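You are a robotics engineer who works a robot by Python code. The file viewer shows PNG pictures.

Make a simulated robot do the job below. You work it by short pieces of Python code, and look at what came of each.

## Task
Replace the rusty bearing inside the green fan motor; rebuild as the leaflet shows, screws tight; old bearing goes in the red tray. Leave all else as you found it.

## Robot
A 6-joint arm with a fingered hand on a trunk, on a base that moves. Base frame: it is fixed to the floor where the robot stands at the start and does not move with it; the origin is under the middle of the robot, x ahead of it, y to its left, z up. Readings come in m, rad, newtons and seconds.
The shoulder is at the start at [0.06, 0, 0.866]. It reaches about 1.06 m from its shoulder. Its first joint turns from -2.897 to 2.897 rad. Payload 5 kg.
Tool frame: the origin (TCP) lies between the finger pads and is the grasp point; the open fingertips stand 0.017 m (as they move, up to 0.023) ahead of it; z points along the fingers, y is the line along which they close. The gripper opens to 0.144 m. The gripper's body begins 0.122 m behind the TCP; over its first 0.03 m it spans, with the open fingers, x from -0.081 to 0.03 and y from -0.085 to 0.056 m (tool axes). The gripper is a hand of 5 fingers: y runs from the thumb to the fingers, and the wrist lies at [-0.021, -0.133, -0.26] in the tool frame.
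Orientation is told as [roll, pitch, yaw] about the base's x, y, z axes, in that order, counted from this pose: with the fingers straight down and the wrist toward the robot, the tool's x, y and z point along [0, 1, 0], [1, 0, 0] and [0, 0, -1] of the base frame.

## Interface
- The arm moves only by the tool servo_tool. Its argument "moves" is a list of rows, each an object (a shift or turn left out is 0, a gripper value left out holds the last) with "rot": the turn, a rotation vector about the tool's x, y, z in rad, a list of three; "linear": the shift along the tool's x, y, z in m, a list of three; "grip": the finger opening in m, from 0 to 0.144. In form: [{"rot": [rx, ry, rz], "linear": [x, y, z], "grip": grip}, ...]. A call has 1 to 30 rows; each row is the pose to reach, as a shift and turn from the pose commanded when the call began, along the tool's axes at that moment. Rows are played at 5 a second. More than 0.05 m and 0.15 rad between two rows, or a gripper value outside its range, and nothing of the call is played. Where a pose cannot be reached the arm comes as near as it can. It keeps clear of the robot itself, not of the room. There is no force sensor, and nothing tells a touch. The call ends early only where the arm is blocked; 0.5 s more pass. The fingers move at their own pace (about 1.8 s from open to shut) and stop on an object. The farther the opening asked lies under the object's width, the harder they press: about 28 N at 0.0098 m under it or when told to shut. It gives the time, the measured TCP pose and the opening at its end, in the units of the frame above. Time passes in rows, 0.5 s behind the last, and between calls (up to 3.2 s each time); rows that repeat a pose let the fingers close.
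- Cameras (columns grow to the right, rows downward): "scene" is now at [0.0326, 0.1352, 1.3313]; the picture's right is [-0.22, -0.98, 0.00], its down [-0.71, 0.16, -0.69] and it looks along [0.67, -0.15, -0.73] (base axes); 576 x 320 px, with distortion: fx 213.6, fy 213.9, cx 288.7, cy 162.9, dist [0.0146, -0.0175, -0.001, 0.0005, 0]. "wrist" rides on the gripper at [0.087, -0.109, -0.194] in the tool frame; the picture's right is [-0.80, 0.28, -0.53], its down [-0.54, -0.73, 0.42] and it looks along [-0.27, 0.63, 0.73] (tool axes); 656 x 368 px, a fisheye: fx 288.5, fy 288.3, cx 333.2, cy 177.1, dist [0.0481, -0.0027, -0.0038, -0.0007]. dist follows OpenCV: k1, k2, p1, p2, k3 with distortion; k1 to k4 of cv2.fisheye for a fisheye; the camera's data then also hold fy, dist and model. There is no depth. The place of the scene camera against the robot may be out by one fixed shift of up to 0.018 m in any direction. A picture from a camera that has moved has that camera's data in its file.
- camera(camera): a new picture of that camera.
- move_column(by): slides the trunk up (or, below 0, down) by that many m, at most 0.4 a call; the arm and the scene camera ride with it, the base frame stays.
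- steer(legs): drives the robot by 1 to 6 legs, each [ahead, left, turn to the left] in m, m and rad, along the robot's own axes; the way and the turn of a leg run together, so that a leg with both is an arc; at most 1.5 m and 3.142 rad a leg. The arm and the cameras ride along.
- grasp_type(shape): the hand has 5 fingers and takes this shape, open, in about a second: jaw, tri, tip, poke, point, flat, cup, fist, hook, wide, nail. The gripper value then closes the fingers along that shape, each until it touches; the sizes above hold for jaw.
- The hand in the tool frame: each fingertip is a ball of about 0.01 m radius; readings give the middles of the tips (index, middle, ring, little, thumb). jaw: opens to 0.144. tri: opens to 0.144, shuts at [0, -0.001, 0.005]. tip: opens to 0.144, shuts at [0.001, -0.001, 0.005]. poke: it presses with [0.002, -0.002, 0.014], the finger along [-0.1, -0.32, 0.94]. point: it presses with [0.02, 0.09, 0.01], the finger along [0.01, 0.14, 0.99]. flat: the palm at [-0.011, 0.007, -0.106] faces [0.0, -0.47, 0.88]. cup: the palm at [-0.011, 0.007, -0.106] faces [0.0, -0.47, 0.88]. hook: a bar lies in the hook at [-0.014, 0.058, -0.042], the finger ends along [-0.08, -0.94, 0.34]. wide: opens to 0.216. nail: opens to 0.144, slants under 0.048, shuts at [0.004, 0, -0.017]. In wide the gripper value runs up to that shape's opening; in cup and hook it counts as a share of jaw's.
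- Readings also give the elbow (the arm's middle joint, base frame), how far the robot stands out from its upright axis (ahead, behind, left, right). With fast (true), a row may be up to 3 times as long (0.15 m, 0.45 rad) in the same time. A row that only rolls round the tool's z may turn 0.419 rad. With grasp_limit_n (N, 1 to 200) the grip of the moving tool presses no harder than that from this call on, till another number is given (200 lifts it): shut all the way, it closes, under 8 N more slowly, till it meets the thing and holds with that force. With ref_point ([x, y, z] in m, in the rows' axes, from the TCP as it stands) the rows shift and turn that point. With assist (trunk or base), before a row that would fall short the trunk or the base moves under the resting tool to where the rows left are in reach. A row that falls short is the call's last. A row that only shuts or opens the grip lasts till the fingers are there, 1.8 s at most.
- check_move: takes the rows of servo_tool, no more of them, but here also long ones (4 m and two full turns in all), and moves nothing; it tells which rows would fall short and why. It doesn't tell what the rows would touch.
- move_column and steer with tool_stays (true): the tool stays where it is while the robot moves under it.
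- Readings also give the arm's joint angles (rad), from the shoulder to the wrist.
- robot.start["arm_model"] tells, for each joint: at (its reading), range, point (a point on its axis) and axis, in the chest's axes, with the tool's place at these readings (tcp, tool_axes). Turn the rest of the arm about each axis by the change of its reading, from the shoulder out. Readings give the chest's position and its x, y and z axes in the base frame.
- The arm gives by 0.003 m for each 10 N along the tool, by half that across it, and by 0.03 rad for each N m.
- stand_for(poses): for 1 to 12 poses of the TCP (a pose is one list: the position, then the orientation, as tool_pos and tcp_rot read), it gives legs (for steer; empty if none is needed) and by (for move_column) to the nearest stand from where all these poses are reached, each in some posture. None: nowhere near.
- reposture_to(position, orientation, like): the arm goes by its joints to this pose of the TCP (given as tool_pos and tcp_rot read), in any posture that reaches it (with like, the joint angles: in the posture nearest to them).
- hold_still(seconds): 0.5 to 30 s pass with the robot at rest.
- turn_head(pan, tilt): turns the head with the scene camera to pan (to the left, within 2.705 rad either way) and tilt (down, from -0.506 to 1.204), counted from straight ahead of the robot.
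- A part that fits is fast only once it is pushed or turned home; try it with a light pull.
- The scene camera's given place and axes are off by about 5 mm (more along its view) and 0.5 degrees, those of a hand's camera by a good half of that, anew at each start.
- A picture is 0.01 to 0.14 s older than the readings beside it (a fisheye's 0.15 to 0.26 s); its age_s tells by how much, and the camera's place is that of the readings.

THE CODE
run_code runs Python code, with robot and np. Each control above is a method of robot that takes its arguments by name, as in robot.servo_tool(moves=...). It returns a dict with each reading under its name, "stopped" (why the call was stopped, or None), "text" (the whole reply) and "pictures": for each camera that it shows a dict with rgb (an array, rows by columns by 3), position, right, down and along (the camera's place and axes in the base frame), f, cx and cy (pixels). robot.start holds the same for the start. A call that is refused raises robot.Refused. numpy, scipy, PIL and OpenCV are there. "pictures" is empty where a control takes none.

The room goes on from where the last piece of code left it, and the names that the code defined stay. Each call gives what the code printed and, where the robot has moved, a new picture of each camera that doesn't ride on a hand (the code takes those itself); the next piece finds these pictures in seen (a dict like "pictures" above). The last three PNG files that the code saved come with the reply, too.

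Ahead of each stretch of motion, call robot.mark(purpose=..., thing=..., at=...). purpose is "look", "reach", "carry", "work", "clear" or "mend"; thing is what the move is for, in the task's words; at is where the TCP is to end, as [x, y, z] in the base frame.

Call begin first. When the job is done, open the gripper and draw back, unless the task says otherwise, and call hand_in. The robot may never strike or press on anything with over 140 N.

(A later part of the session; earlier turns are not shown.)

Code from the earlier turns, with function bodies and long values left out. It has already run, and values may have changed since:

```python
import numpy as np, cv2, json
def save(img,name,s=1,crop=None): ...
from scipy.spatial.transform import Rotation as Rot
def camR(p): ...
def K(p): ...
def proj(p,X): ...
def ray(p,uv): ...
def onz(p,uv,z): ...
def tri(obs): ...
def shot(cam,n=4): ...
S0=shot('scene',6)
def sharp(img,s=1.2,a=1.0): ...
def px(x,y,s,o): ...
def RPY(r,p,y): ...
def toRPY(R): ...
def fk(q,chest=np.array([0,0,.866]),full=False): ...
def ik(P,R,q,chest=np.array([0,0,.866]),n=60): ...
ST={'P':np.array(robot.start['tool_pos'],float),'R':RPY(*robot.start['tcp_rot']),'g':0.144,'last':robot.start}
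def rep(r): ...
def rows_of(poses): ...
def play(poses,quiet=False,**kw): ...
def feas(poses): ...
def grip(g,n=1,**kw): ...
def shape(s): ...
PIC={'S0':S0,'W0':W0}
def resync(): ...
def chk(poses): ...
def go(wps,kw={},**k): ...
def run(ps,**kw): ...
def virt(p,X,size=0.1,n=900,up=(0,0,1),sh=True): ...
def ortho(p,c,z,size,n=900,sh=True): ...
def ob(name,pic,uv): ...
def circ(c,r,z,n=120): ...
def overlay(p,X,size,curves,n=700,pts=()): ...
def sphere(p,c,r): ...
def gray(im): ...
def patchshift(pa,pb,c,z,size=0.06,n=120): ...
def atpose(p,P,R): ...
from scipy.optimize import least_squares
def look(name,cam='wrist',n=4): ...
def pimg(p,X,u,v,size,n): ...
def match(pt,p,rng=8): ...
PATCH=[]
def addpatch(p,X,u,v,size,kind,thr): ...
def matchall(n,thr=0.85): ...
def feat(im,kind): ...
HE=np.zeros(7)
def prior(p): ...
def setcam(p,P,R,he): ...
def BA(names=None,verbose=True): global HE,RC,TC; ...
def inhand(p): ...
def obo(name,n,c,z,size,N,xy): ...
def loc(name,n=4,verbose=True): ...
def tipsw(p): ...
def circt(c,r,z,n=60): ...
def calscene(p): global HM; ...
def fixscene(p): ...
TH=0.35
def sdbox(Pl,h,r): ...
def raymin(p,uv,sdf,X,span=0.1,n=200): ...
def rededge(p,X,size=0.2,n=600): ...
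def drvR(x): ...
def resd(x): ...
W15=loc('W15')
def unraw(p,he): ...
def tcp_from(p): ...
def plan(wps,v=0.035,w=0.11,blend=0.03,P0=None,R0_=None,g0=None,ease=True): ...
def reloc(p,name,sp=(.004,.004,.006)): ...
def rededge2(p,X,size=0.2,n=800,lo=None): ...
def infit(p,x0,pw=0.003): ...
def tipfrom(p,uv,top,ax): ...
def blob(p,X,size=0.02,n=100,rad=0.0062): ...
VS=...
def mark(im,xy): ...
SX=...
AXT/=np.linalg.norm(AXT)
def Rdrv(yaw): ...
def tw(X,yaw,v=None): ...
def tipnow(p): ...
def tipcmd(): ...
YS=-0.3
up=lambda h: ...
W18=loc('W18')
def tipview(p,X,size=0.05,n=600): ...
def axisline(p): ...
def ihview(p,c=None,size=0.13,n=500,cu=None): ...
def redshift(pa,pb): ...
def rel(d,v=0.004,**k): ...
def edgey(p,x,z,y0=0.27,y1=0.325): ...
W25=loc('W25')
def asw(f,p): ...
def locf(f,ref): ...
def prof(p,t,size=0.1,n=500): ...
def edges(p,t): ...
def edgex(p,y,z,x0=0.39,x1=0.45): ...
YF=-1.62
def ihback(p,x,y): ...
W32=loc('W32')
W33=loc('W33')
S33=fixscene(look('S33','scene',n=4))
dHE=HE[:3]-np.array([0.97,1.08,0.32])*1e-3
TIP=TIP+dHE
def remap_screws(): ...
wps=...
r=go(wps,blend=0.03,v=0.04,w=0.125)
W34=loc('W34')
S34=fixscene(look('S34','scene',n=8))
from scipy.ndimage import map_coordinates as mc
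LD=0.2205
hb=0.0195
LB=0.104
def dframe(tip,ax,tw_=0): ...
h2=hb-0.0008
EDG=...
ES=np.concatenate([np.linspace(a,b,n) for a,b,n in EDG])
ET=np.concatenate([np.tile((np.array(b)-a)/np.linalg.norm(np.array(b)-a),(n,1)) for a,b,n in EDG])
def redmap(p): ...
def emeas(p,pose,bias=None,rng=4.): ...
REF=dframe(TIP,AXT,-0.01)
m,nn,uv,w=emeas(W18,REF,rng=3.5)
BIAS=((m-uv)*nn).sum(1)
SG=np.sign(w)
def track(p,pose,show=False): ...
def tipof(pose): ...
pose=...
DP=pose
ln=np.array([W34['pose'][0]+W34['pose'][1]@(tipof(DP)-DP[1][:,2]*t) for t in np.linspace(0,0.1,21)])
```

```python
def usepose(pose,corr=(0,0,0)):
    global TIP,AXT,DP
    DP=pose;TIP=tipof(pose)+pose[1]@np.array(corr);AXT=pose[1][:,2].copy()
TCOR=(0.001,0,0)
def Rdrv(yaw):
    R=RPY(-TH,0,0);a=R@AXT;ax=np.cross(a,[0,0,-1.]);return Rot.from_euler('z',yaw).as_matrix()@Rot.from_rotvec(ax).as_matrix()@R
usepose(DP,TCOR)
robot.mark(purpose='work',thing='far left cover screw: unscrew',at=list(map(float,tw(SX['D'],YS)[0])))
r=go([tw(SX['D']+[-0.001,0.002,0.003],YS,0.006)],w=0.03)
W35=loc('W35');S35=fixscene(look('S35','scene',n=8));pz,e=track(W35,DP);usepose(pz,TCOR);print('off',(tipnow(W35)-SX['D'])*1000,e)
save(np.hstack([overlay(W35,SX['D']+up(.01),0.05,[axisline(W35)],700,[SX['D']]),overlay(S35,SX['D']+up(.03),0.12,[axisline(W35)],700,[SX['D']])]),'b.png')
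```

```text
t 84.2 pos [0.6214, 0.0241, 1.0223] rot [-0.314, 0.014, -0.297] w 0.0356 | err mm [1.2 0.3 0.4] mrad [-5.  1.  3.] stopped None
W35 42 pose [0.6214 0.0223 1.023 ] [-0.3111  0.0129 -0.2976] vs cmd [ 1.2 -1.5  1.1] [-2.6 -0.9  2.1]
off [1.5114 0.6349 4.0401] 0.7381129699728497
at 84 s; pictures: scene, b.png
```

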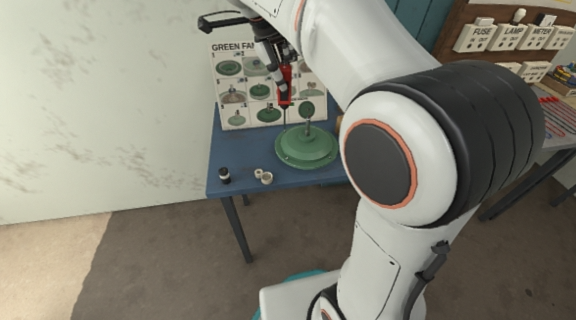

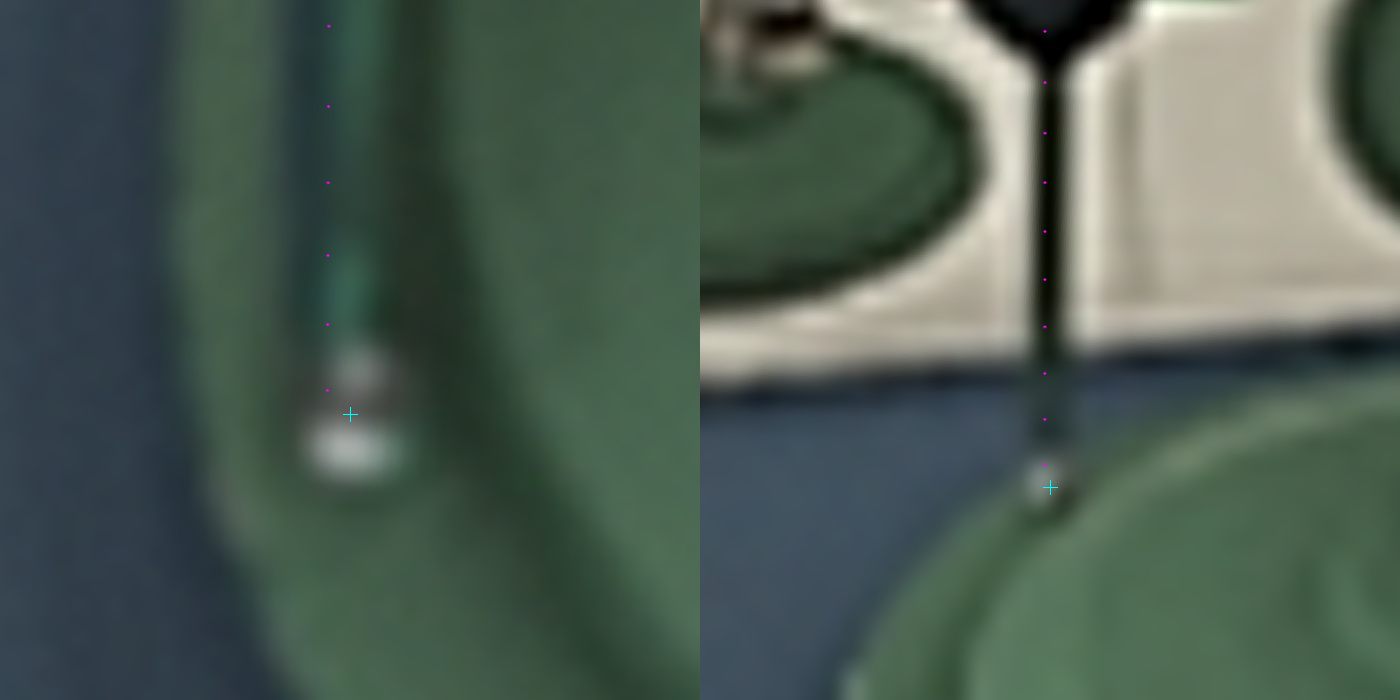

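```python
P=ST['P']+[-0.0012,0,0];R=ST['R'];Z0=P[2]-0.003   # TCP height with the tip at the head's level
def at(dz): return (np.array([P[0],P[1],Z0+dz]),R,None)
r=run([at(0.001),at(-0.004),at(-0.009),at(-0.012),at(-0.012),at(-0.012),at(-0.012)])
f1=robot.camera(camera='wrist')['pictures']['wrist']
r=run([at(-0.007),at(-0.004),at(-0.004)])
W36=loc('W36');W36['use']=False;pz,e=track(W36,DP);print('off',(W36['pose'][0]+W36['pose'][1]@(tipof(pz)+pz[1]@TCOR)-SX['D'])*1000,np.round(Rot.from_matrix(DP[1].T@pz[1]).as_rotvec()*1000),e)
F1=locf(f1,W36);pz1,e=track(F1,DP);print('pressed',(F1['pose'][0][2]-Z0)*1000,np.round(Rot.from_matrix(DP[1].T@pz1[1]).as_rotvec()*1000),toRPY(F1['pose'][1]))
save(np.hstack([overlay(p,SX['D']+up(.01),0.05,[],500,[SX['D']]) for p in (W35,F1,W36)]),'b.png')
```

```text
t 85.7 pos [0.6195, 0.0229, 1.0181] rot [-0.312, 0.006, -0.298] w 0.0364 | err mm [ 0.5 -0.9 11.2] mrad [-6. -7.  2.] stopped None
t 87.1 pos [0.6203, 0.0234, 1.0189] rot [-0.311, 0.015, -0.296] w 0.0364 | err mm [ 1.3 -0.4  4. ] mrad [-2.  1.  4.] stopped None
W36 43 pose [0.6194 0.0231 1.0175] [-0.3119  0.0131 -0.2973] vs cmd [ 0.4 -0.8  2.6] [-3.4 -0.5  2.4]
off [-1.8626  1.1363 -0.9049] [ 6. -2.  4.] 0.738990272784162
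pressed -2.2450952068722163 [ 20.  14. -42.] [-0.3106  0.0042 -0.2961]
at 87 s; pictures: scene, b.png
```

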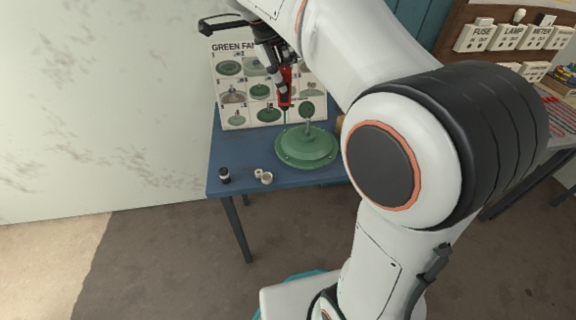

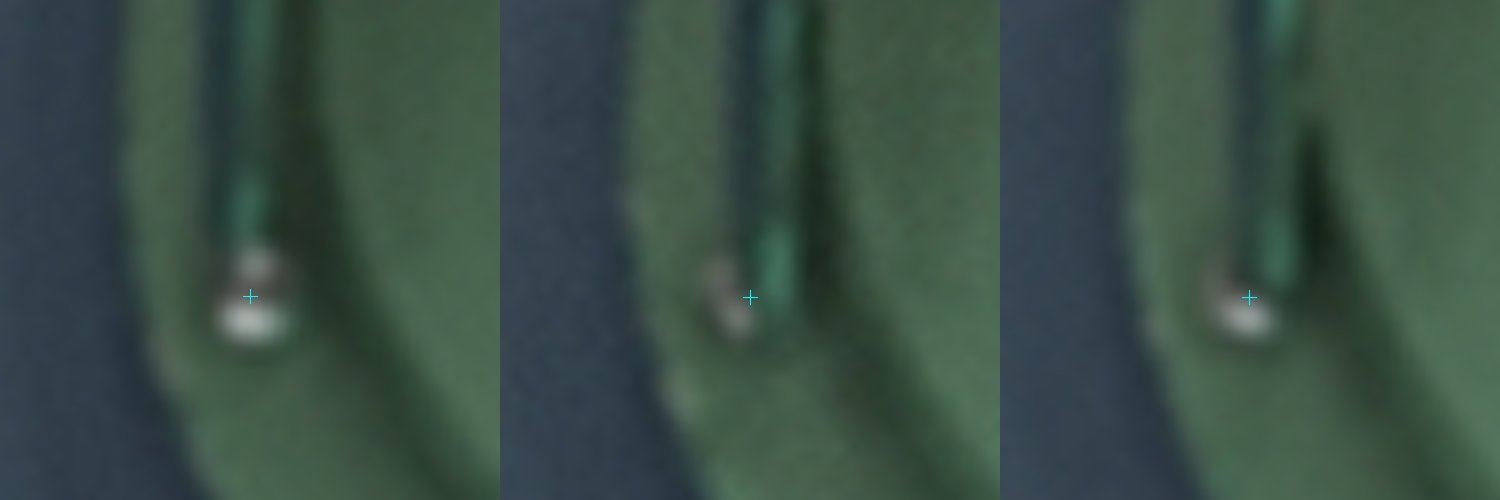

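```python
S36=fixscene(look('S36','scene',n=10));W36=loc('W36',8);W36['use']=False;pz,e=track(W36,DP);usepose(pz,TCOR)
save(np.hstack([overlay(W36,SX['D']+up(.008),0.035,[axisline(W36)],500,[SX['D']]),overlay(S35,SX['D']+up(.02),0.07,[],500,[SX['D']]),overlay(S36,SX['D']+up(.02),0.07,[axisline(W36)],500,[SX['D']])]),'b.png')
def bitline(S,X,hs=np.linspace(0.035,0.075,9)):
    """sideways offset of the dark bit from the upright through X, as the head camera sees it"""
    a=X-S['position'];rr=np.cross(a,[0,0,1]);rr/=np.linalg.norm(rr);u=np.linspace(-.012,.012,97);out=[]
    for h in hs:
        uv=proj(S,X+up(h)+u[:,None]*rr);v=mc(S['rgb'].astype(float).mean(2),uv.T[::-1],order=3);w=np.clip(0.75*np.percentile(v,85)-v,0,None);out.append((w@u)/w.sum())
    return np.polyfit(hs,out,1)*1000,np.round(np.array(out)*1000,1),rr
for n in ('S18','S19','S22','S25','S29','S35','S36'): print(n,bitline(PIC[n],SX['D'])[:2])
for n in ('W19','W21','W22','W27','W29','W36'):
    p=PIC[n];reloc(p,n,(.001,.001,.001));pz_,e=track(p,REF if n<'W29' else DP);print(n,np.round((p['pose'][0]+p['pose'][1]@(tipof(pz_)+pz_[1]@TCOR)-SX['D'])*1000,1))
```

```text
W36 43 pose [0.6195 0.0231 1.0175] [-0.3119  0.0132 -0.2972] vs cmd [ 0.4 -0.8  2.6] [-3.3 -0.4  2.5]
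S18 (array([-31.4889,   4.4871]), array([3.1, 3.1, 3.1, 3.1, 3.2, 3.3, 1.8, 1.5, 2.5]))
S19 (array([-30.0423,   1.9913]), array([ 1. ,  0.7,  0.6,  0.6,  0.5,  0.6, -0.4, -0.6,  0.1]))
S22 (array([-33.966 ,   2.3498]), array([ 1. ,  1. ,  1.1,  0.6,  0.5,  0.6, -0.3, -0.4,  0.2]))
S25 (array([-48.3766,   5.5521]), array([3.9, 3.5, 3.2, 3.2, 3.2, 3.3, 1.7, 1.5, 2.5]))
S29 (array([-34.569 ,   2.3476]), array([ 1. ,  1. ,  0.9,  0.7,  0.6,  0.6, -0.4, -0.5,  0.2]))
S35 (array([-15.3592,   0.4153]), array([-0.3, -0.4, -0.2, -0.1, -0.1, -0. , -1. , -1.2, -0.5]))
S36 (array([-21.3876,   1.3683]), array([ 0.4,  0.5,  0.5,  0.5,  0.4,  0.5, -0.5, -0.6,  0.1]))
W19 [-0.4  0.9 -1.4]
W21 [-0.1  0.1 -3.1]
W22 [-0.1 -0.2 -3.2]
W27 [ 0.1 -0.1 -3.9]
W29 [-0.1 -0.6 -3.4]
W36 [-1.8  1.  -0.8]
at 87 s; pictures: b.png
```

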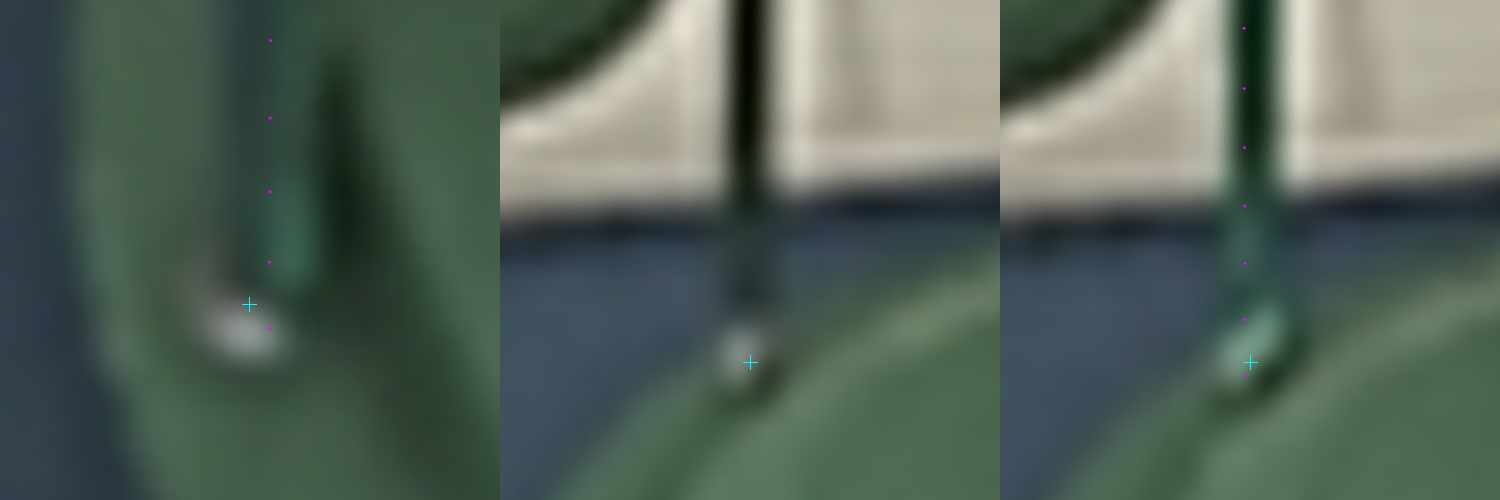

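```python
NW=[40]
def probe(X,n=4,quiet=False):
    NW[0]+=1;name='W%d'%NW[0];p=loc(name,n,verbose=False);p['use']=False;pz,e=track(p,DP);usepose(pz,TCOR);p['dp']=pz
    off=tipnow(p)-X;tw_=Rot.from_matrix(REF[1].T@pz[1]).as_rotvec()*1000
    if not quiet: print(name,'patches',sum(name in pt['obs'] for pt in PATCH),'tip off',np.round(off*1000,1),'give',np.round((p['pose'][0]-ST['P'])*1000,1),'seat in hand',np.round(tw_),'tilt',np.round((p['pose'][1]@AXT)[:2]*1000),'yaw',round(toRPY(p['pose'][1])[2],4),round(e,2))
    return p,off
P=ST['P'].copy()
r=run([(P+[0.0003,-0.0002,0.004],ST['R'],None),(P+[0.0014,-0.0008,0.0065],ST['R'],None),(P+[0.0016,-0.0009,0.0045],ST['R'],None),(P+[0.0016,-0.0009,0.0043],ST['R'],None)])
p,off=probe(SX['D'])
```

```text
t 88.5 pos [0.6227, 0.0215, 1.0198] rot [-0.311, 0.014, -0.296] w 0.0356 | err mm [ 2.1 -1.4  0.6] mrad [-2.  0.  4.] stopped None
W41 patches 41 tip off [ 1.9 -0.2  0.4] give [ 1.4 -0.8  0.3] seat in hand [-19. -48. -62.] tilt [ 6. -2.] yaw -0.2983 0.71
at 88 s; pictures: scene
```

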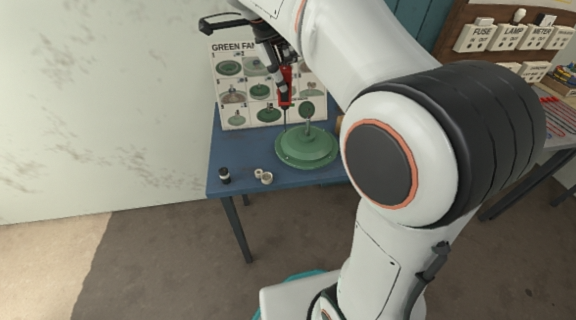

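```python
P=ST['P']+[-0.0016,0.0002,0];R=ST['R']
r=run([(P+up(-0.0002),R,None),(P+up(-0.0005),R,None)])
p,off=probe(SX['D'])
if np.hypot(*off[:2])<0.001:
    r=run([(P+up(-0.003),R,None),(P+up(-0.0055),R,None),(P+up(-0.0058),R,None),(P+up(-0.0058),R,None)])
    p,off=probe(SX['D'])
save(overlay(p,SX['D']+up(.008),0.035,[axisline(p)],500,[SX['D']]),'b.png')
```

```text
t 89.0 pos [0.6204, 0.0212, 1.0199] rot [-0.309, 0.014, -0.296] w 0.0356 | err mm [ 1.4 -1.9  1.2] mrad [-0. -1.  4.] stopped None
W42 patches 41 tip off [ 1.2 -1.   0.5] give [ 1.9 -1.6  0.8] seat in hand [-21. -50. -64.] tilt [ 8. -4.] yaw -0.2976 0.82
at 89 s; pictures: scene, b.png
```

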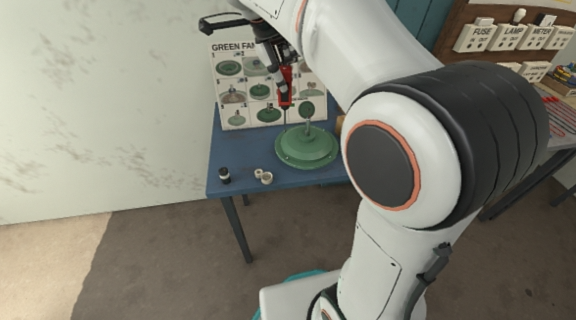

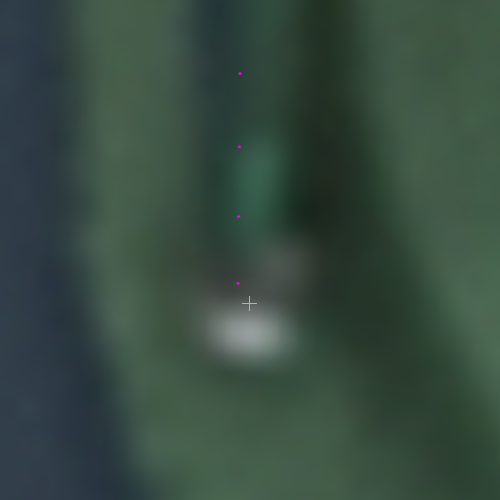

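```python
P=ST['P']+[-0.0002,0.0003,0];R=ST['R']
r=run([(P+up(-0.002),R,None),(P+up(-0.004),R,None),(P+up(-0.0055),R,None),(P+up(-0.0055),R,None),(P+up(-0.0055),R,None)])
p,off=probe(SX['D'])
save(overlay(p,SX['D']+up(.008),0.035,[axisline(p)],500,[SX['D']]),'b.png')
```

```text
t 90.1 pos [0.6195, 0.0225, 1.0156] rot [-0.31, 0.013, -0.297] w 0.0356 | err mm [ 0.7 -0.9  2.4] mrad [-2. -1.  3.] stopped None
W43 patches 41 tip off [ 0.1 -0.6 -2.3] give [ 0.9 -1.4  2.4] seat in hand [-22. -53. -61.] tilt [11. -8.] yaw -0.2976 0.91
at 90 s; pictures: scene, b.png
```

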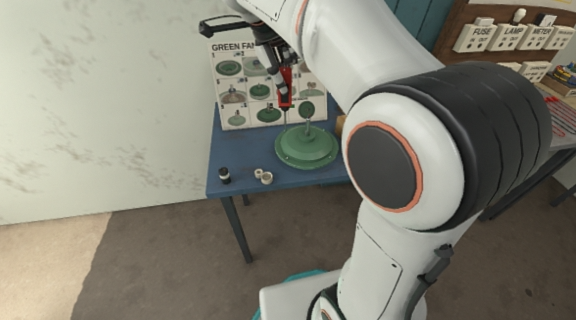

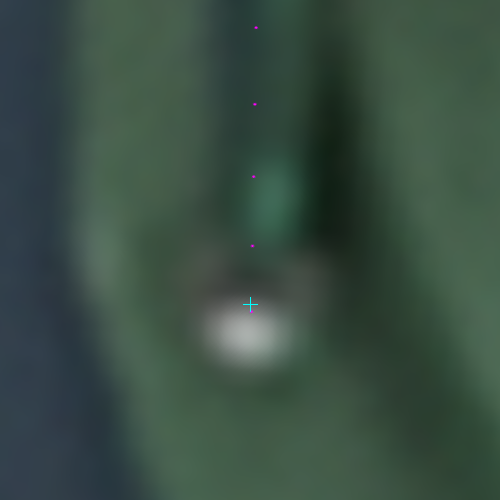

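```python
P=ST['P'].copy();R=ST['R']
r=run([(P+up(-0.003),R,None)]+[(P+up(-0.0055),R,None)]*5)
f1=robot.camera(camera='wrist')['pictures']['wrist']
r=run([(P+up(-0.002),R,None),(P,R,None),(P,R,None)])
p0=p;F1=locf(f1,p0);pz1,e=track(F1,DP);print('pressed',np.round((F1['pose'][0]+F1['pose'][1]@(tipof(pz1)+pz1[1]@TCOR)-SX['D'])*1000,1),np.round(Rot.from_matrix(REF[1].T@pz1[1]).as_rotvec()*1000),toRPY(F1['pose'][1]))
p,off=probe(SX['D'])
save(np.hstack([overlay(q,SX['D']+up(.008),0.035,[],500,[SX['D']]) for q in (p0,F1,p)]),'b.png')
```

```text
t 91.8 pos [0.6193, 0.0225, 1.0141] rot [-0.312, 0.007, -0.303] w 0.0363 | err mm [ 0.5 -0.9  6.4] mrad [-5. -6. -3.] stopped None
t 93.3 pos [0.6191, 0.0216, 1.0165] rot [-0.311, 0.012, -0.3] w 0.0344 | err mm [ 0.3 -1.8  3.3] mrad [-3. -2. -0.] stopped None
pressed [ 0.7 -1.7 -3. ] [-24. -71.  72.] [-0.312   0.006  -0.3031]
W44 patches 41 tip off [ 0.7 -1.4 -2.1] give [ 0.4 -1.4  2.1] seat in hand [-37. -71. 118.] tilt [ 12. -31.] yaw -0.3002 0.99
at 94 s; pictures: scene, b.png
```

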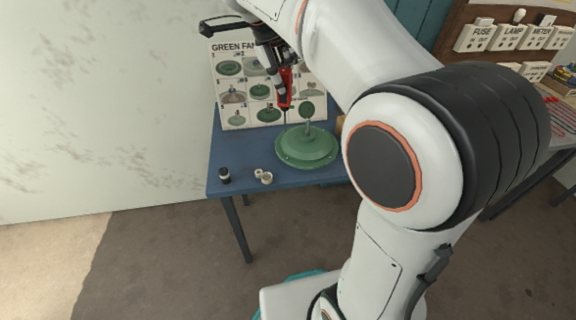

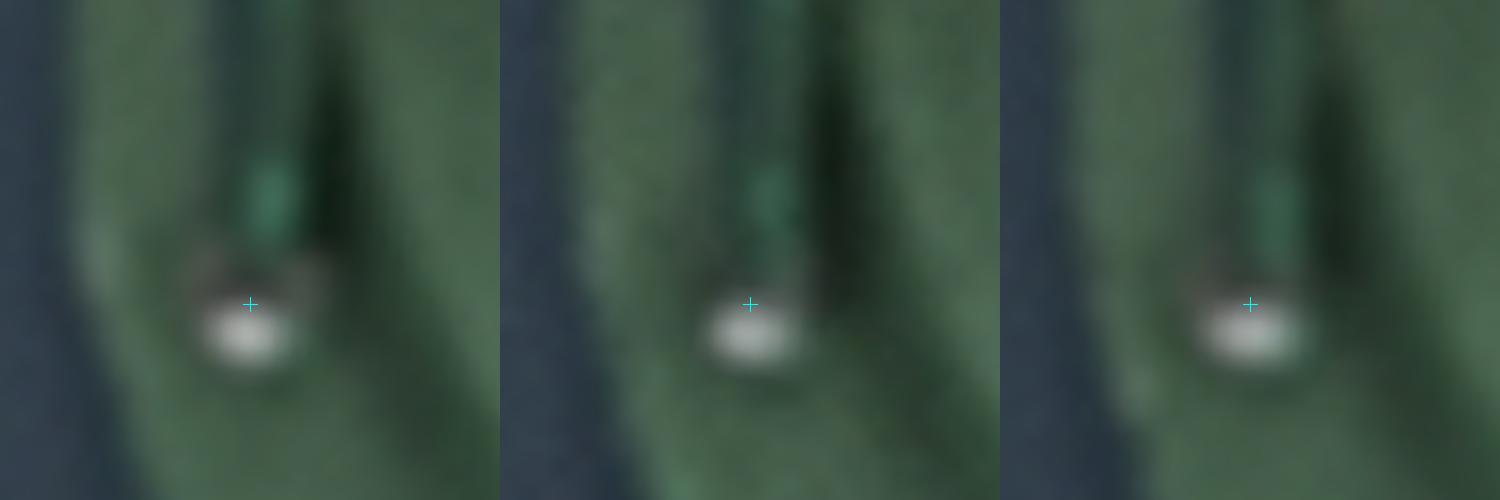

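```python
P=ST['P']+[0,-0.0005,0];R=ST['R'];p0=p
log=[]
r=play([(P+up(-0.004),R,None)]+[(P+up(-0.008),R,None)]*3)
for i in range(3): log.append(robot.camera(camera='wrist')['pictures']['wrist'])
r=play([(P+up(-0.008),R,None)]);print(r['fingertips'])
r=play([(P+up(-0.003),R,None),(P,R,None),(P,R,None)])
pz1=DP;FF=[]
for f in log:
    F1=locf(f,p0);FF.append(F1);pz1,e=track(F1,pz1);print('pressed',np.round((F1['pose'][0]+F1['pose'][1]@(tipof(pz1)+pz1[1]@TCOR)-SX['D'])*1000,1),np.round(Rot.from_matrix(REF[1].T@pz1[1]).as_rotvec()*1000),toRPY(F1['pose'][1]),F1['pose'][0][2])
DP=pz1
p,off=probe(SX['D'])
save(np.hstack([overlay(q,SX['D']+up(.008),0.035,[],380,[SX['D']]) for q in FF+[p]]),'b.png')
save(np.hstack([ihview(p0),ihview(p)]),'a.png')
```

```text
t 95.3 pos [0.6198, 0.0213, 1.0149] rot [-0.311, 0.008, -0.303] w 0.0353 | err mm [ 1.  -1.6  9.7] mrad [-4. -6. -3.] stopped None
t 97.4 pos [0.6194, 0.0213, 1.0152] rot [-0.308, 0.009, -0.305] w 0.0351 | err mm [ 0.6 -1.6 10. ] mrad [-1. -6. -5.] stopped None
[[0.0125, 0.0279, 0.006], [-0.0135, 0.0263, 0.0053], [-0.0358, -0.0069, -0.0932], [-0.0531, -0.0082, -0.1007], [0.0041, -0.0297, 0.004]]
t 98.4 pos [0.6202, 0.0221, 1.0137] rot [-0.313, 0.018, -0.301] w 0.0345 | err mm [ 1.4 -0.8  0.5] mrad [-3.  4. -1.] stopped None
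pressed [ 0.7 -1.9 -2.5] [-27. -72. 164.] [-0.3105  0.0069 -0.304 ] 1.014739805883472
pressed [ 0.8 -1.8 -3. ] [-27. -69. 144.] [-0.3101  0.0064 -0.3033] 1.014414691286806
pressed [ 0.9 -1.8 -2.9] [-27. -69. 166.] [-0.3103  0.0069 -0.303 ] 1.0144040484232486
W45 patches 41 tip off [ 0.9 -1.7 -1.8] give [ 0.6 -0.9  1.4] seat in hand [-45. -79. 196.] tilt [ 10. -39.] yaw -0.306 1.31
at 98 s; pictures: scene, b.png, a.png
```

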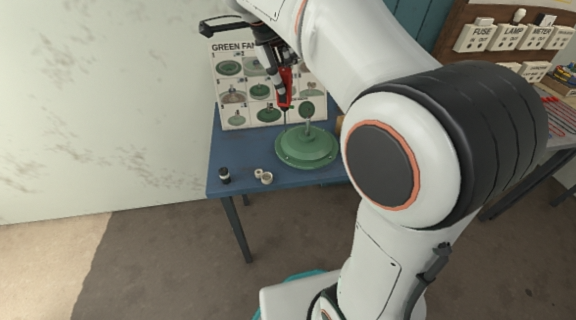

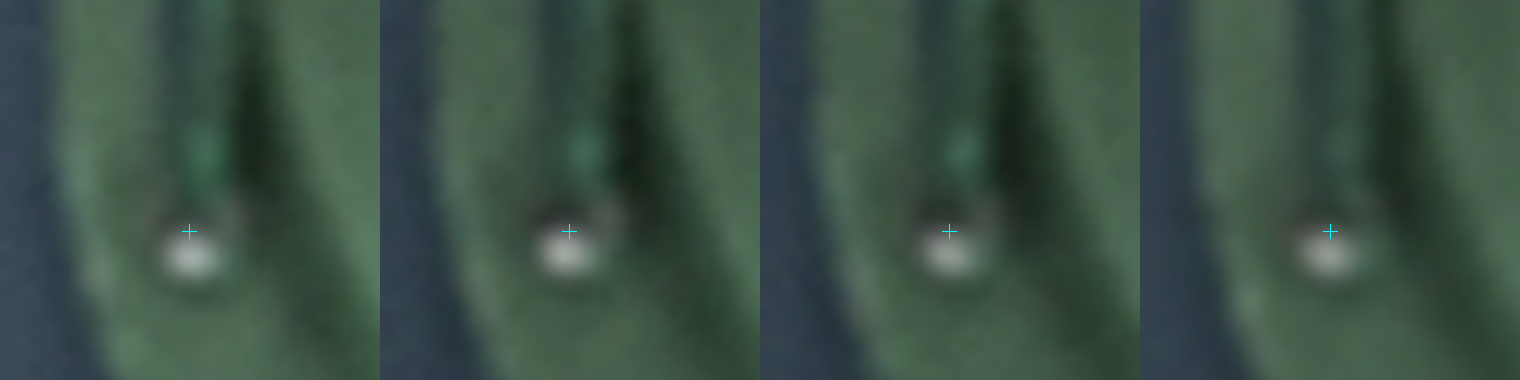

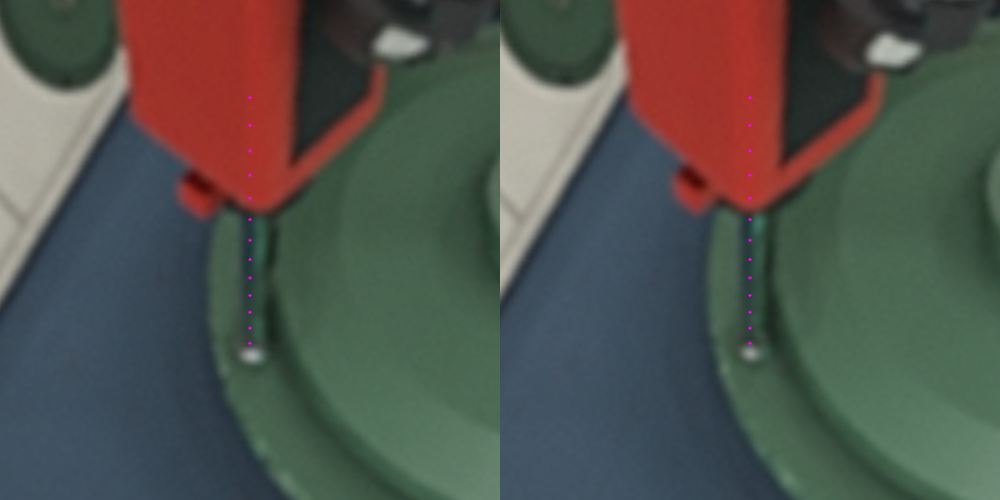

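```python
def about(Pc,ang,dz=0,P0=None,R0_=None):
    Rz=Rot.from_euler('z',ang).as_matrix();P0=ST['P'] if P0 is None else P0;R0_=ST['R'] if R0_ is None else R0_
    return (np.array(Pc)+Rz@(P0-Pc)+up(dz),Rz@R0_,None)
Pc=SX['D']+[-0.0005,0.001,0]
r=run([about(Pc,a,dz) for a,dz in [(0,-0.002),(0.06,-0.0025),(0.14,-0.0025),(0.2,-0.0025),(0.2,-0.0025)]]);print(r['fingertips'])
p0=p;p,off=probe(SX['D'])
save(np.hstack([ihview(p0),ihview(p),overlay(p,SX['D']+up(.008),0.035,[],500,[SX['D']])]),'a.png')
```

```text
t 99.6 pos [0.6197, 0.0208, 1.014] rot [-0.313, 0.017, -0.102] w 0.0349 | err mm [ 0.8 -1.9  3.3] mrad [-4.  3. -2.] stopped None
[[0.0121, 0.0287, 0.0066], [-0.0128, 0.026, 0.0054], [-0.0358, -0.0069, -0.0932], [-0.0531, -0.0082, -0.1007], [0.0038, -0.0301, 0.0037]]
W46 patches 37 tip off [ 1. -2. -3.] give [ 0.9 -1.2  3.8] seat in hand [-35. -79. 196.] tilt [ 10. -33.] yaw -0.1323 0.99
at 100 s; pictures: scene, a.png
```

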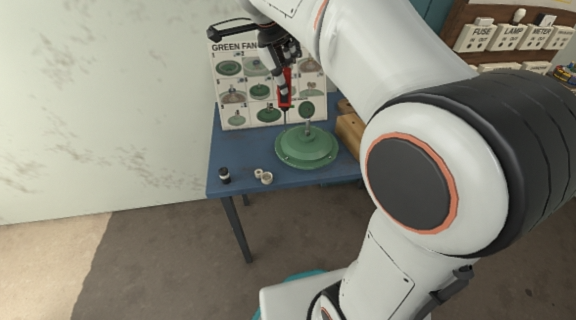

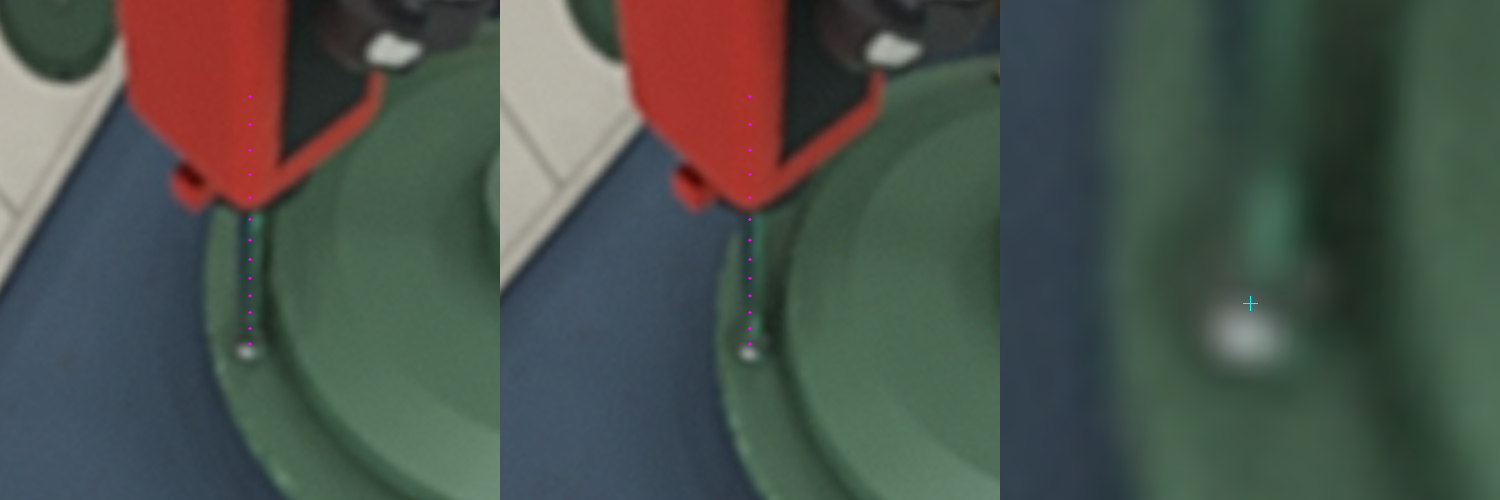

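```python
ps=[about(Pc,a,dz) for a,dz in [(0.08,-0.002),(0.18,-0.004),(0.28,-0.004),(0.3,-0.004),(0.3,-0.004),(0.3,-0.004),(0.3,-0.004)]]
r=run(ps);print(r['fingertips'])
f1=robot.camera(camera='wrist')['pictures']['wrist']
P=ST['P'].copy();R=ST['R']
r=play([(P+up(0.004),R,None),(P+up(0.0065),R,None),(P+up(0.0065),R,None),(P+up(0.0065),R,None)])
p0=p;p,off=probe(SX['D'])
F1=locf(f1,p);pz1,e=track(F1,DP);print('pressed',np.round((F1['pose'][0]+F1['pose'][1]@(tipof(pz1)+pz1[1]@TCOR)-SX['D'])*1000,1),np.round(Rot.from_matrix(REF[1].T@pz1[1]).as_rotvec()*1000),toRPY(F1['pose'][1]))
save(np.hstack([ihview(p),overlay(F1,SX['D']+up(.008),0.035,[],500,[SX['D']]),overlay(p,SX['D']+up(.008),0.035,[],500,[SX['D']])]),'a.png')
```

```text
t 101.2 pos [0.6202, 0.0221, 1.0148] rot [-0.308, 0.01, 0.2] w 0.0357 | err mm [ 1.  -0.3  8.1] mrad [ 2. -4. -0.] stopped None
[[0.0118, 0.0282, 0.0055], [-0.0134, 0.0267, 0.0054], [-0.0358, -0.0069, -0.0932], [-0.0531, -0.0082, -0.1007], [0.0006, -0.0304, 0.0041]]
t 102.9 pos [0.6194, 0.0218, 1.0161] rot [-0.308, 0.019, 0.197] w 0.0364 | err mm [ 0.2 -0.6  2.9] mrad [-0.  4. -3.] stopped None
W47 patches 32 tip off [ 1.8 -3.   0.8] give [ 0.9 -0.6  4. ] seat in hand [-38. -88. 162.] tilt [ 22. -36.] yaw 0.197 1.34
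pressed [ 1.2 -2.8 -1.7] [-14. -73.  76.] [-0.3102  0.0085  0.1983]
at 104 s; pictures: scene, a.png
```

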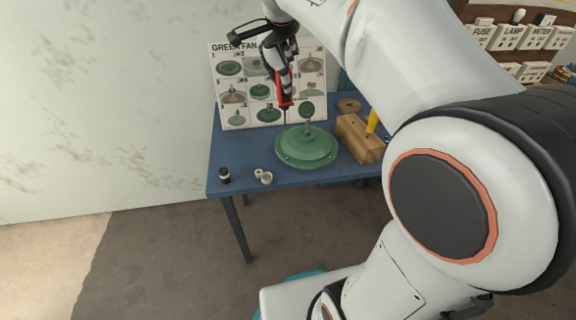

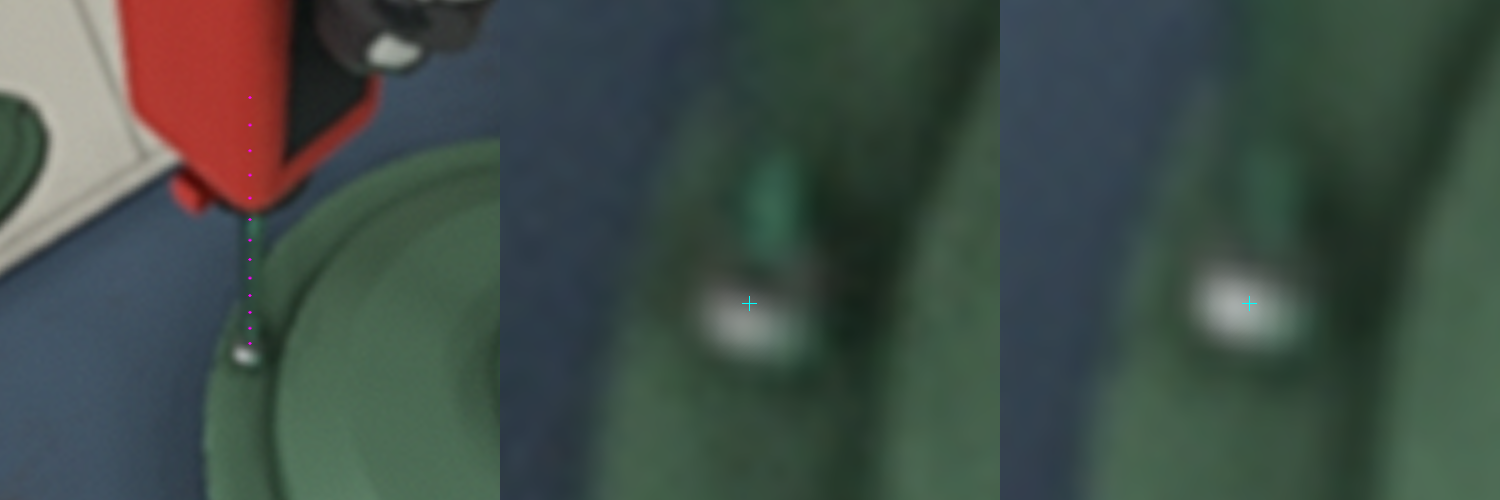

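```python
def follow(sign,give=0.0062,rate=0.002,maxn=8,tol=0.0005,lim=0.016):
    """keep the push while the screw moves; ends when the hand's height stays"""
    P=ST['P'].copy();R=ST['R'];z=ST['last']['tool_pos'][2];zs=[];z0=z
    for i in range(maxn):
        rows=[(np.array([P[0],P[1],z-give+sign*rate*t]),R,None) for t in (0.2,0.4,0.6)]
        r=play(rows,quiet=True);z=r['tool_pos'][2];zs.append(z);print(r['t'],'z',round((z-z0)*1000,1),'give',round((z-ST['P'][2])*1000,1),'yaw',r['tcp_rot'][2],r['joint angles'][1],r['joint angles'][3])
        if len(zs)>=3 and sign*(zs[-1]-zs[-3])<tol*2: break
        if abs(z-z0)>lim: break
    return z
z=follow(+1)
P=ST['P'].copy();P[2]=z-0.002
r=play([(P,ST['R'],None)]*3)
p,off=probe(SX['D'])
save(np.hstack([ihview(p),overlay(p,SX['D']+up(.008),0.035,[],500,[SX['D']])]),'a.png')
```

```text
108.7 z 0.0 give 5.0 yaw 0.197 -0.068 1.607
109.6 z -0.2 give 4.8 yaw 0.199 -0.07 1.611
110.7 z 1.2 give 6.4 yaw 0.199 -0.07 1.609
111.7 z 1.6 give 5.4 yaw 0.199 -0.068 1.607
112.6 z 1.6 give 5.0 yaw 0.199 -0.068 1.607
t 113.5 pos [0.621, 0.0216, 1.0179] rot [-0.308, 0.013, 0.198] w 0.0353 | err mm [ 1.8 -0.8  2.2] mrad [ 1. -1. -2.] stopped None
W48 patches 32 tip off [ 2.  -2.9  0.5] give [ 1.8 -1.1  1.6] seat in hand [-32. -86. 153.] tilt [ 19. -35.] yaw 0.197 1.37
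at 114 s; pictures: scene, a.png
```

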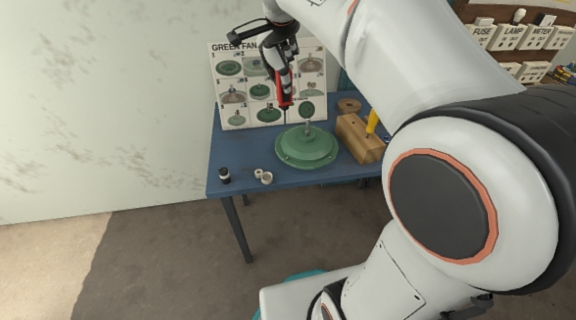

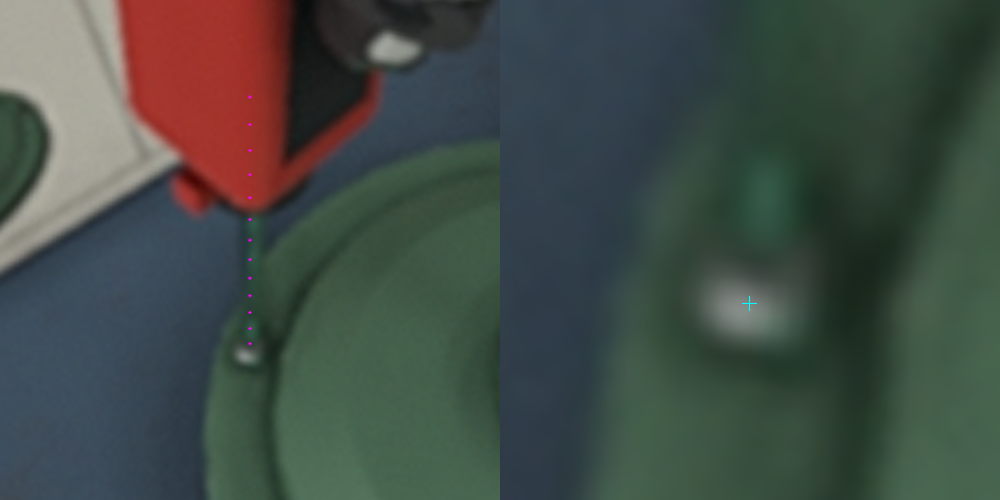

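```python
robot.mark(purpose='carry',thing='cover screw out of its hole',at=list(map(float,ST['P']+up(.03))))
r=go([(ST['P']+[0.0005,-0.0005,0.012],None,None,0.004),(ST['P']+[0.0005,-0.0005,0.03],None,None,0.008)],blend=0)
p,off=probe(SX['D']);Sx=fixscene(look('Sx','scene',n=8))
save(np.hstack([ihview(p,TIP,0.06),overlay(p,SX['D']+up(.012),0.06,[],500,[SX['D']]),overlay(Sx,SX['D']+up(.03),0.1,[axisline(p)],500,[SX['D']])]),'a.png')
```

```text
t 115.6 pos [0.6227, 0.0194, 1.0455] rot [-0.308, 0.013, 0.196] w 0.0353 | err mm [ 3.  -2.5 -0.2] mrad [ 1. -1. -4.] stopped None
W49 patches 33 tip off [ 3.5 -1.5 28.9] give [ 2.5 -1.8  0. ] seat in hand [-36. -74. 165.] tilt [ 22. -23.] yaw 0.1969 1.5
at 116 s; pictures: scene, a.png
```

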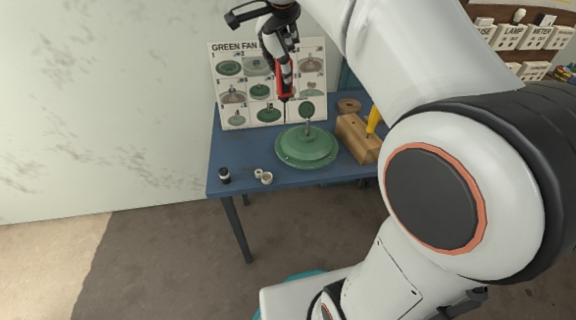

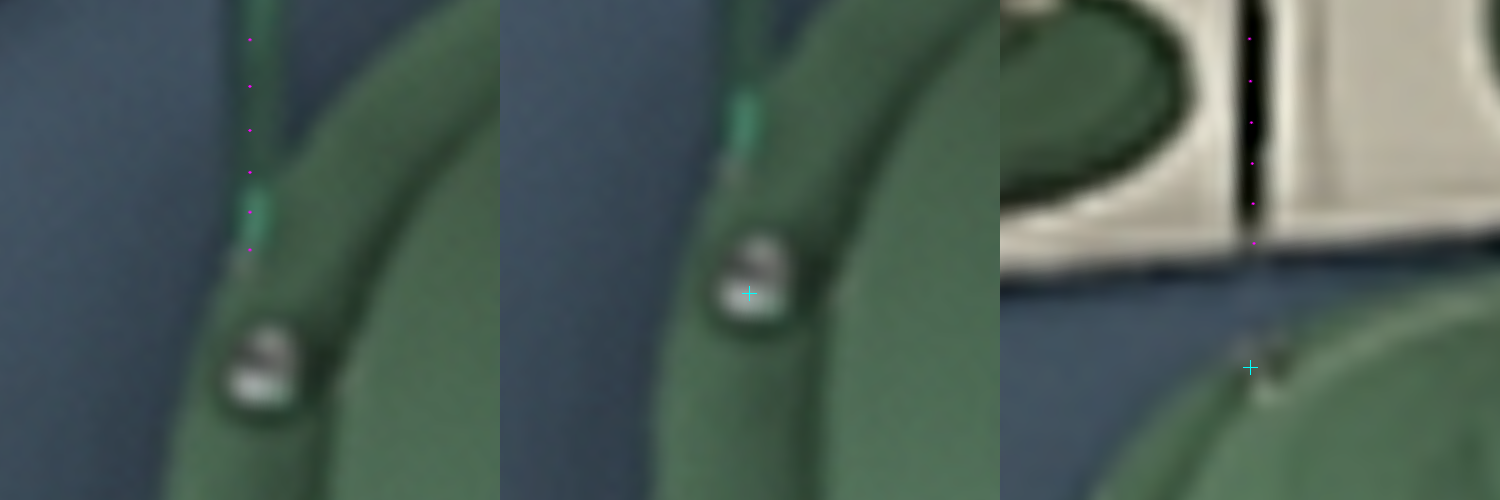

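```python
robot.mark(purpose='work',thing='far left cover screw: unscrew',at=list(map(float,ST['P']-up(.03))))
P=ST['P']+[-0.0013,-0.0014,-0.026]
r=go([(P+up(.004),None,None,0.011),(P,None,None,0.004)],blend=0)
p,off=probe(SX['D'])
save(np.hstack([overlay(p,SX['D']+up(.008),0.035,[axisline(p)],500,[SX['D']])]),'a.png')
```

```text
t 116.8 pos [0.6208, 0.0191, 1.0219] rot [-0.308, 0.013, 0.196] w 0.0353 | err mm [ 2.4 -1.4  2.2] mrad [ 1. -1. -4.] stopped None
W50 patches 32 tip off [ 1.3 -1.   4.2] give [ 1.9 -0.4  1. ] seat in hand [-36. -72. 166.] tilt [ 22. -21.] yaw 0.1966 1.61
at 117 s; pictures: scene, a.png
```

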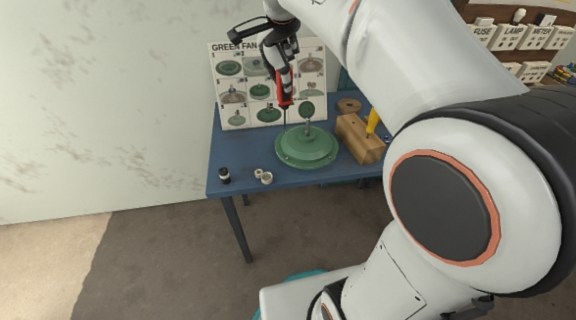

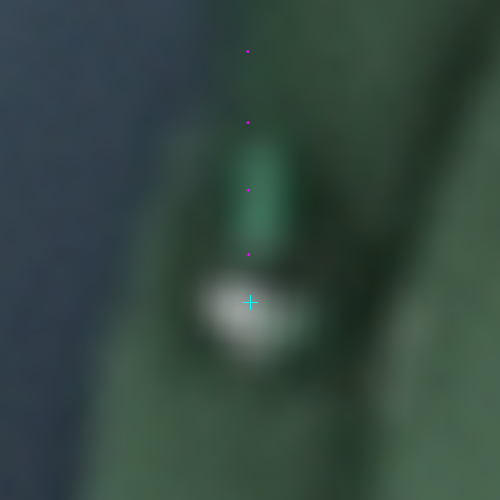

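```python
P=ST['P']+[0,-0.0006,0];R=ST['R']
r=run([(P+up(-0.002),R,None),(P+up(-0.004),R,None),(P+up(-0.0055),R,None),(P+up(-0.0055),R,None),(P+up(-0.0055),R,None)])
p0,off=probe(SX['D'])
if off[2]<0.0018:
    P=ST['P'].copy()
    r=play([(P+up(-0.003),R,None)]+[(P+up(-0.0062+0.0003*i),R,None) for i in range(7)])
    f1=robot.camera(camera='wrist')['pictures']['wrist']
    Pz=ST['P'].copy();Pz[2]=r['tool_pos'][2]-0.0015
    r=play([(Pz,R,None)]*3)
    p,off=probe(SX['D']);F1=locf(f1,p)
    save(np.hstack([overlay(q,SX['D']+up(.008),0.035,[],500,[SX['D']]) for q in (p0,F1,p)]),'a.png')
else: save(overlay(p0,SX['D']+up(.008),0.035,[axisline(p0)],500,[SX['D']]),'a.png')
```

```text
t 117.9 pos [0.6194, 0.0187, 1.0171] rot [-0.308, 0.013, 0.196] w 0.035 | err mm [ 1.  -1.2  2.9] mrad [ 1. -1. -4.] stopped None
W51 patches 33 tip off [ 1.9 -2.8  1.2] give [ 1.5 -1.2  3.2] seat in hand [-39. -72. 170.] tilt [ 26. -20.] yaw 0.1969 1.33
t 119.7 pos [0.6199, 0.0194, 1.0165] rot [-0.31, 0.008, 0.198] w 0.0356 | err mm [ 1.5 -0.5  6.7] mrad [ 0. -7. -2.] stopped None
t 121.0 pos [0.6196, 0.0191, 1.0168] rot [-0.308, 0.011, 0.198] w 0.0356 | err mm [ 1.2 -0.8  1.8] mrad [ 2. -3. -2.] stopped None
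W52 patches 32 tip off [ 1.2 -2.9  0.2] give [ 0.8 -0.8  2.2] seat in hand [-34. -72. 160.] tilt [ 22. -20.] yaw 0.1966 1.68
at 123 s; pictures: scene, a.png
```

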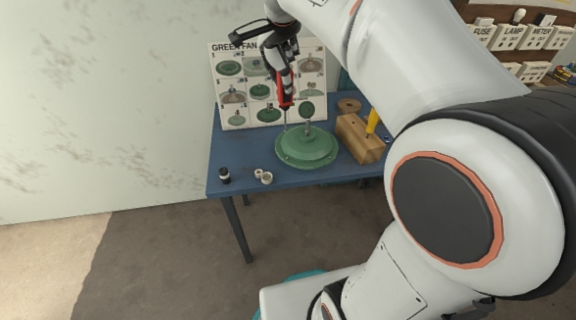

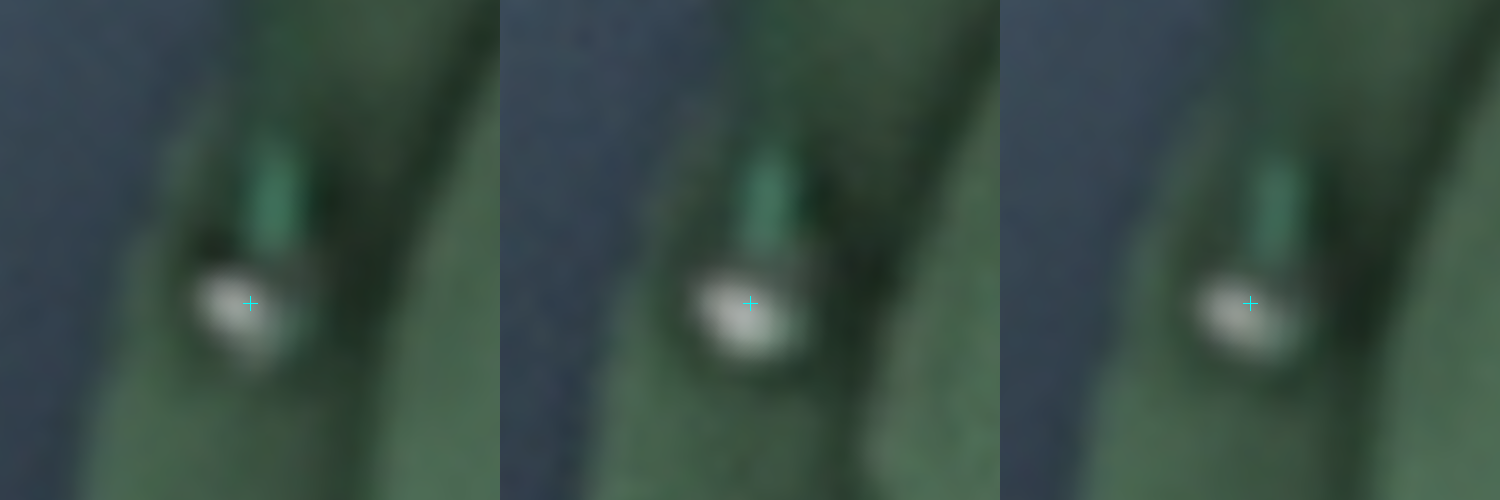

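```python
robot.mark(purpose='carry',thing='cover screw out of its hole',at=list(map(float,ST['P']+up(.02))))
P=ST['P'].copy();R=ST['R']
r=run([(P+[0,0.0003*min(i,3),dz],R,None) for i,dz in enumerate((0.0007,0.0014,0.0021,0.003,0.004,0.0055,0.008,0.011,0.015,0.019,0.0215,0.022))])
p,off=probe(SX['D'],8);Sx=fixscene(look('Sx','scene',n=10))
save(np.hstack([overlay(p,SX['D']+up(.008),0.035,[],500,[SX['D']]),overlay(W49,SX['D']+up(.008),0.035,[],500,[SX['D']]) if 'W49' in globals() else overlay(PIC['W49'],SX['D']+up(.008),0.035,[],500,[SX['D']]),overlay(Sx,SX['D']+up(.02),0.07,[axisline(p)],500,[SX['D']])]),'a.png')
```

```text
t 126.0 pos [0.6199, 0.02, 1.0391] rot [-0.308, 0.011, 0.198] w 0.0352 | err mm [ 1.5 -0.8  2.1] mrad [ 2. -3. -2.] stopped None
W53 patches 33 tip off [ 1.8 -3.7 22.2] give [ 1.6 -1.5  1.2] seat in hand [-38. -80. 159.] tilt [ 25. -28.] yaw 0.1968 1.08
at 126 s; pictures: scene, a.png
```

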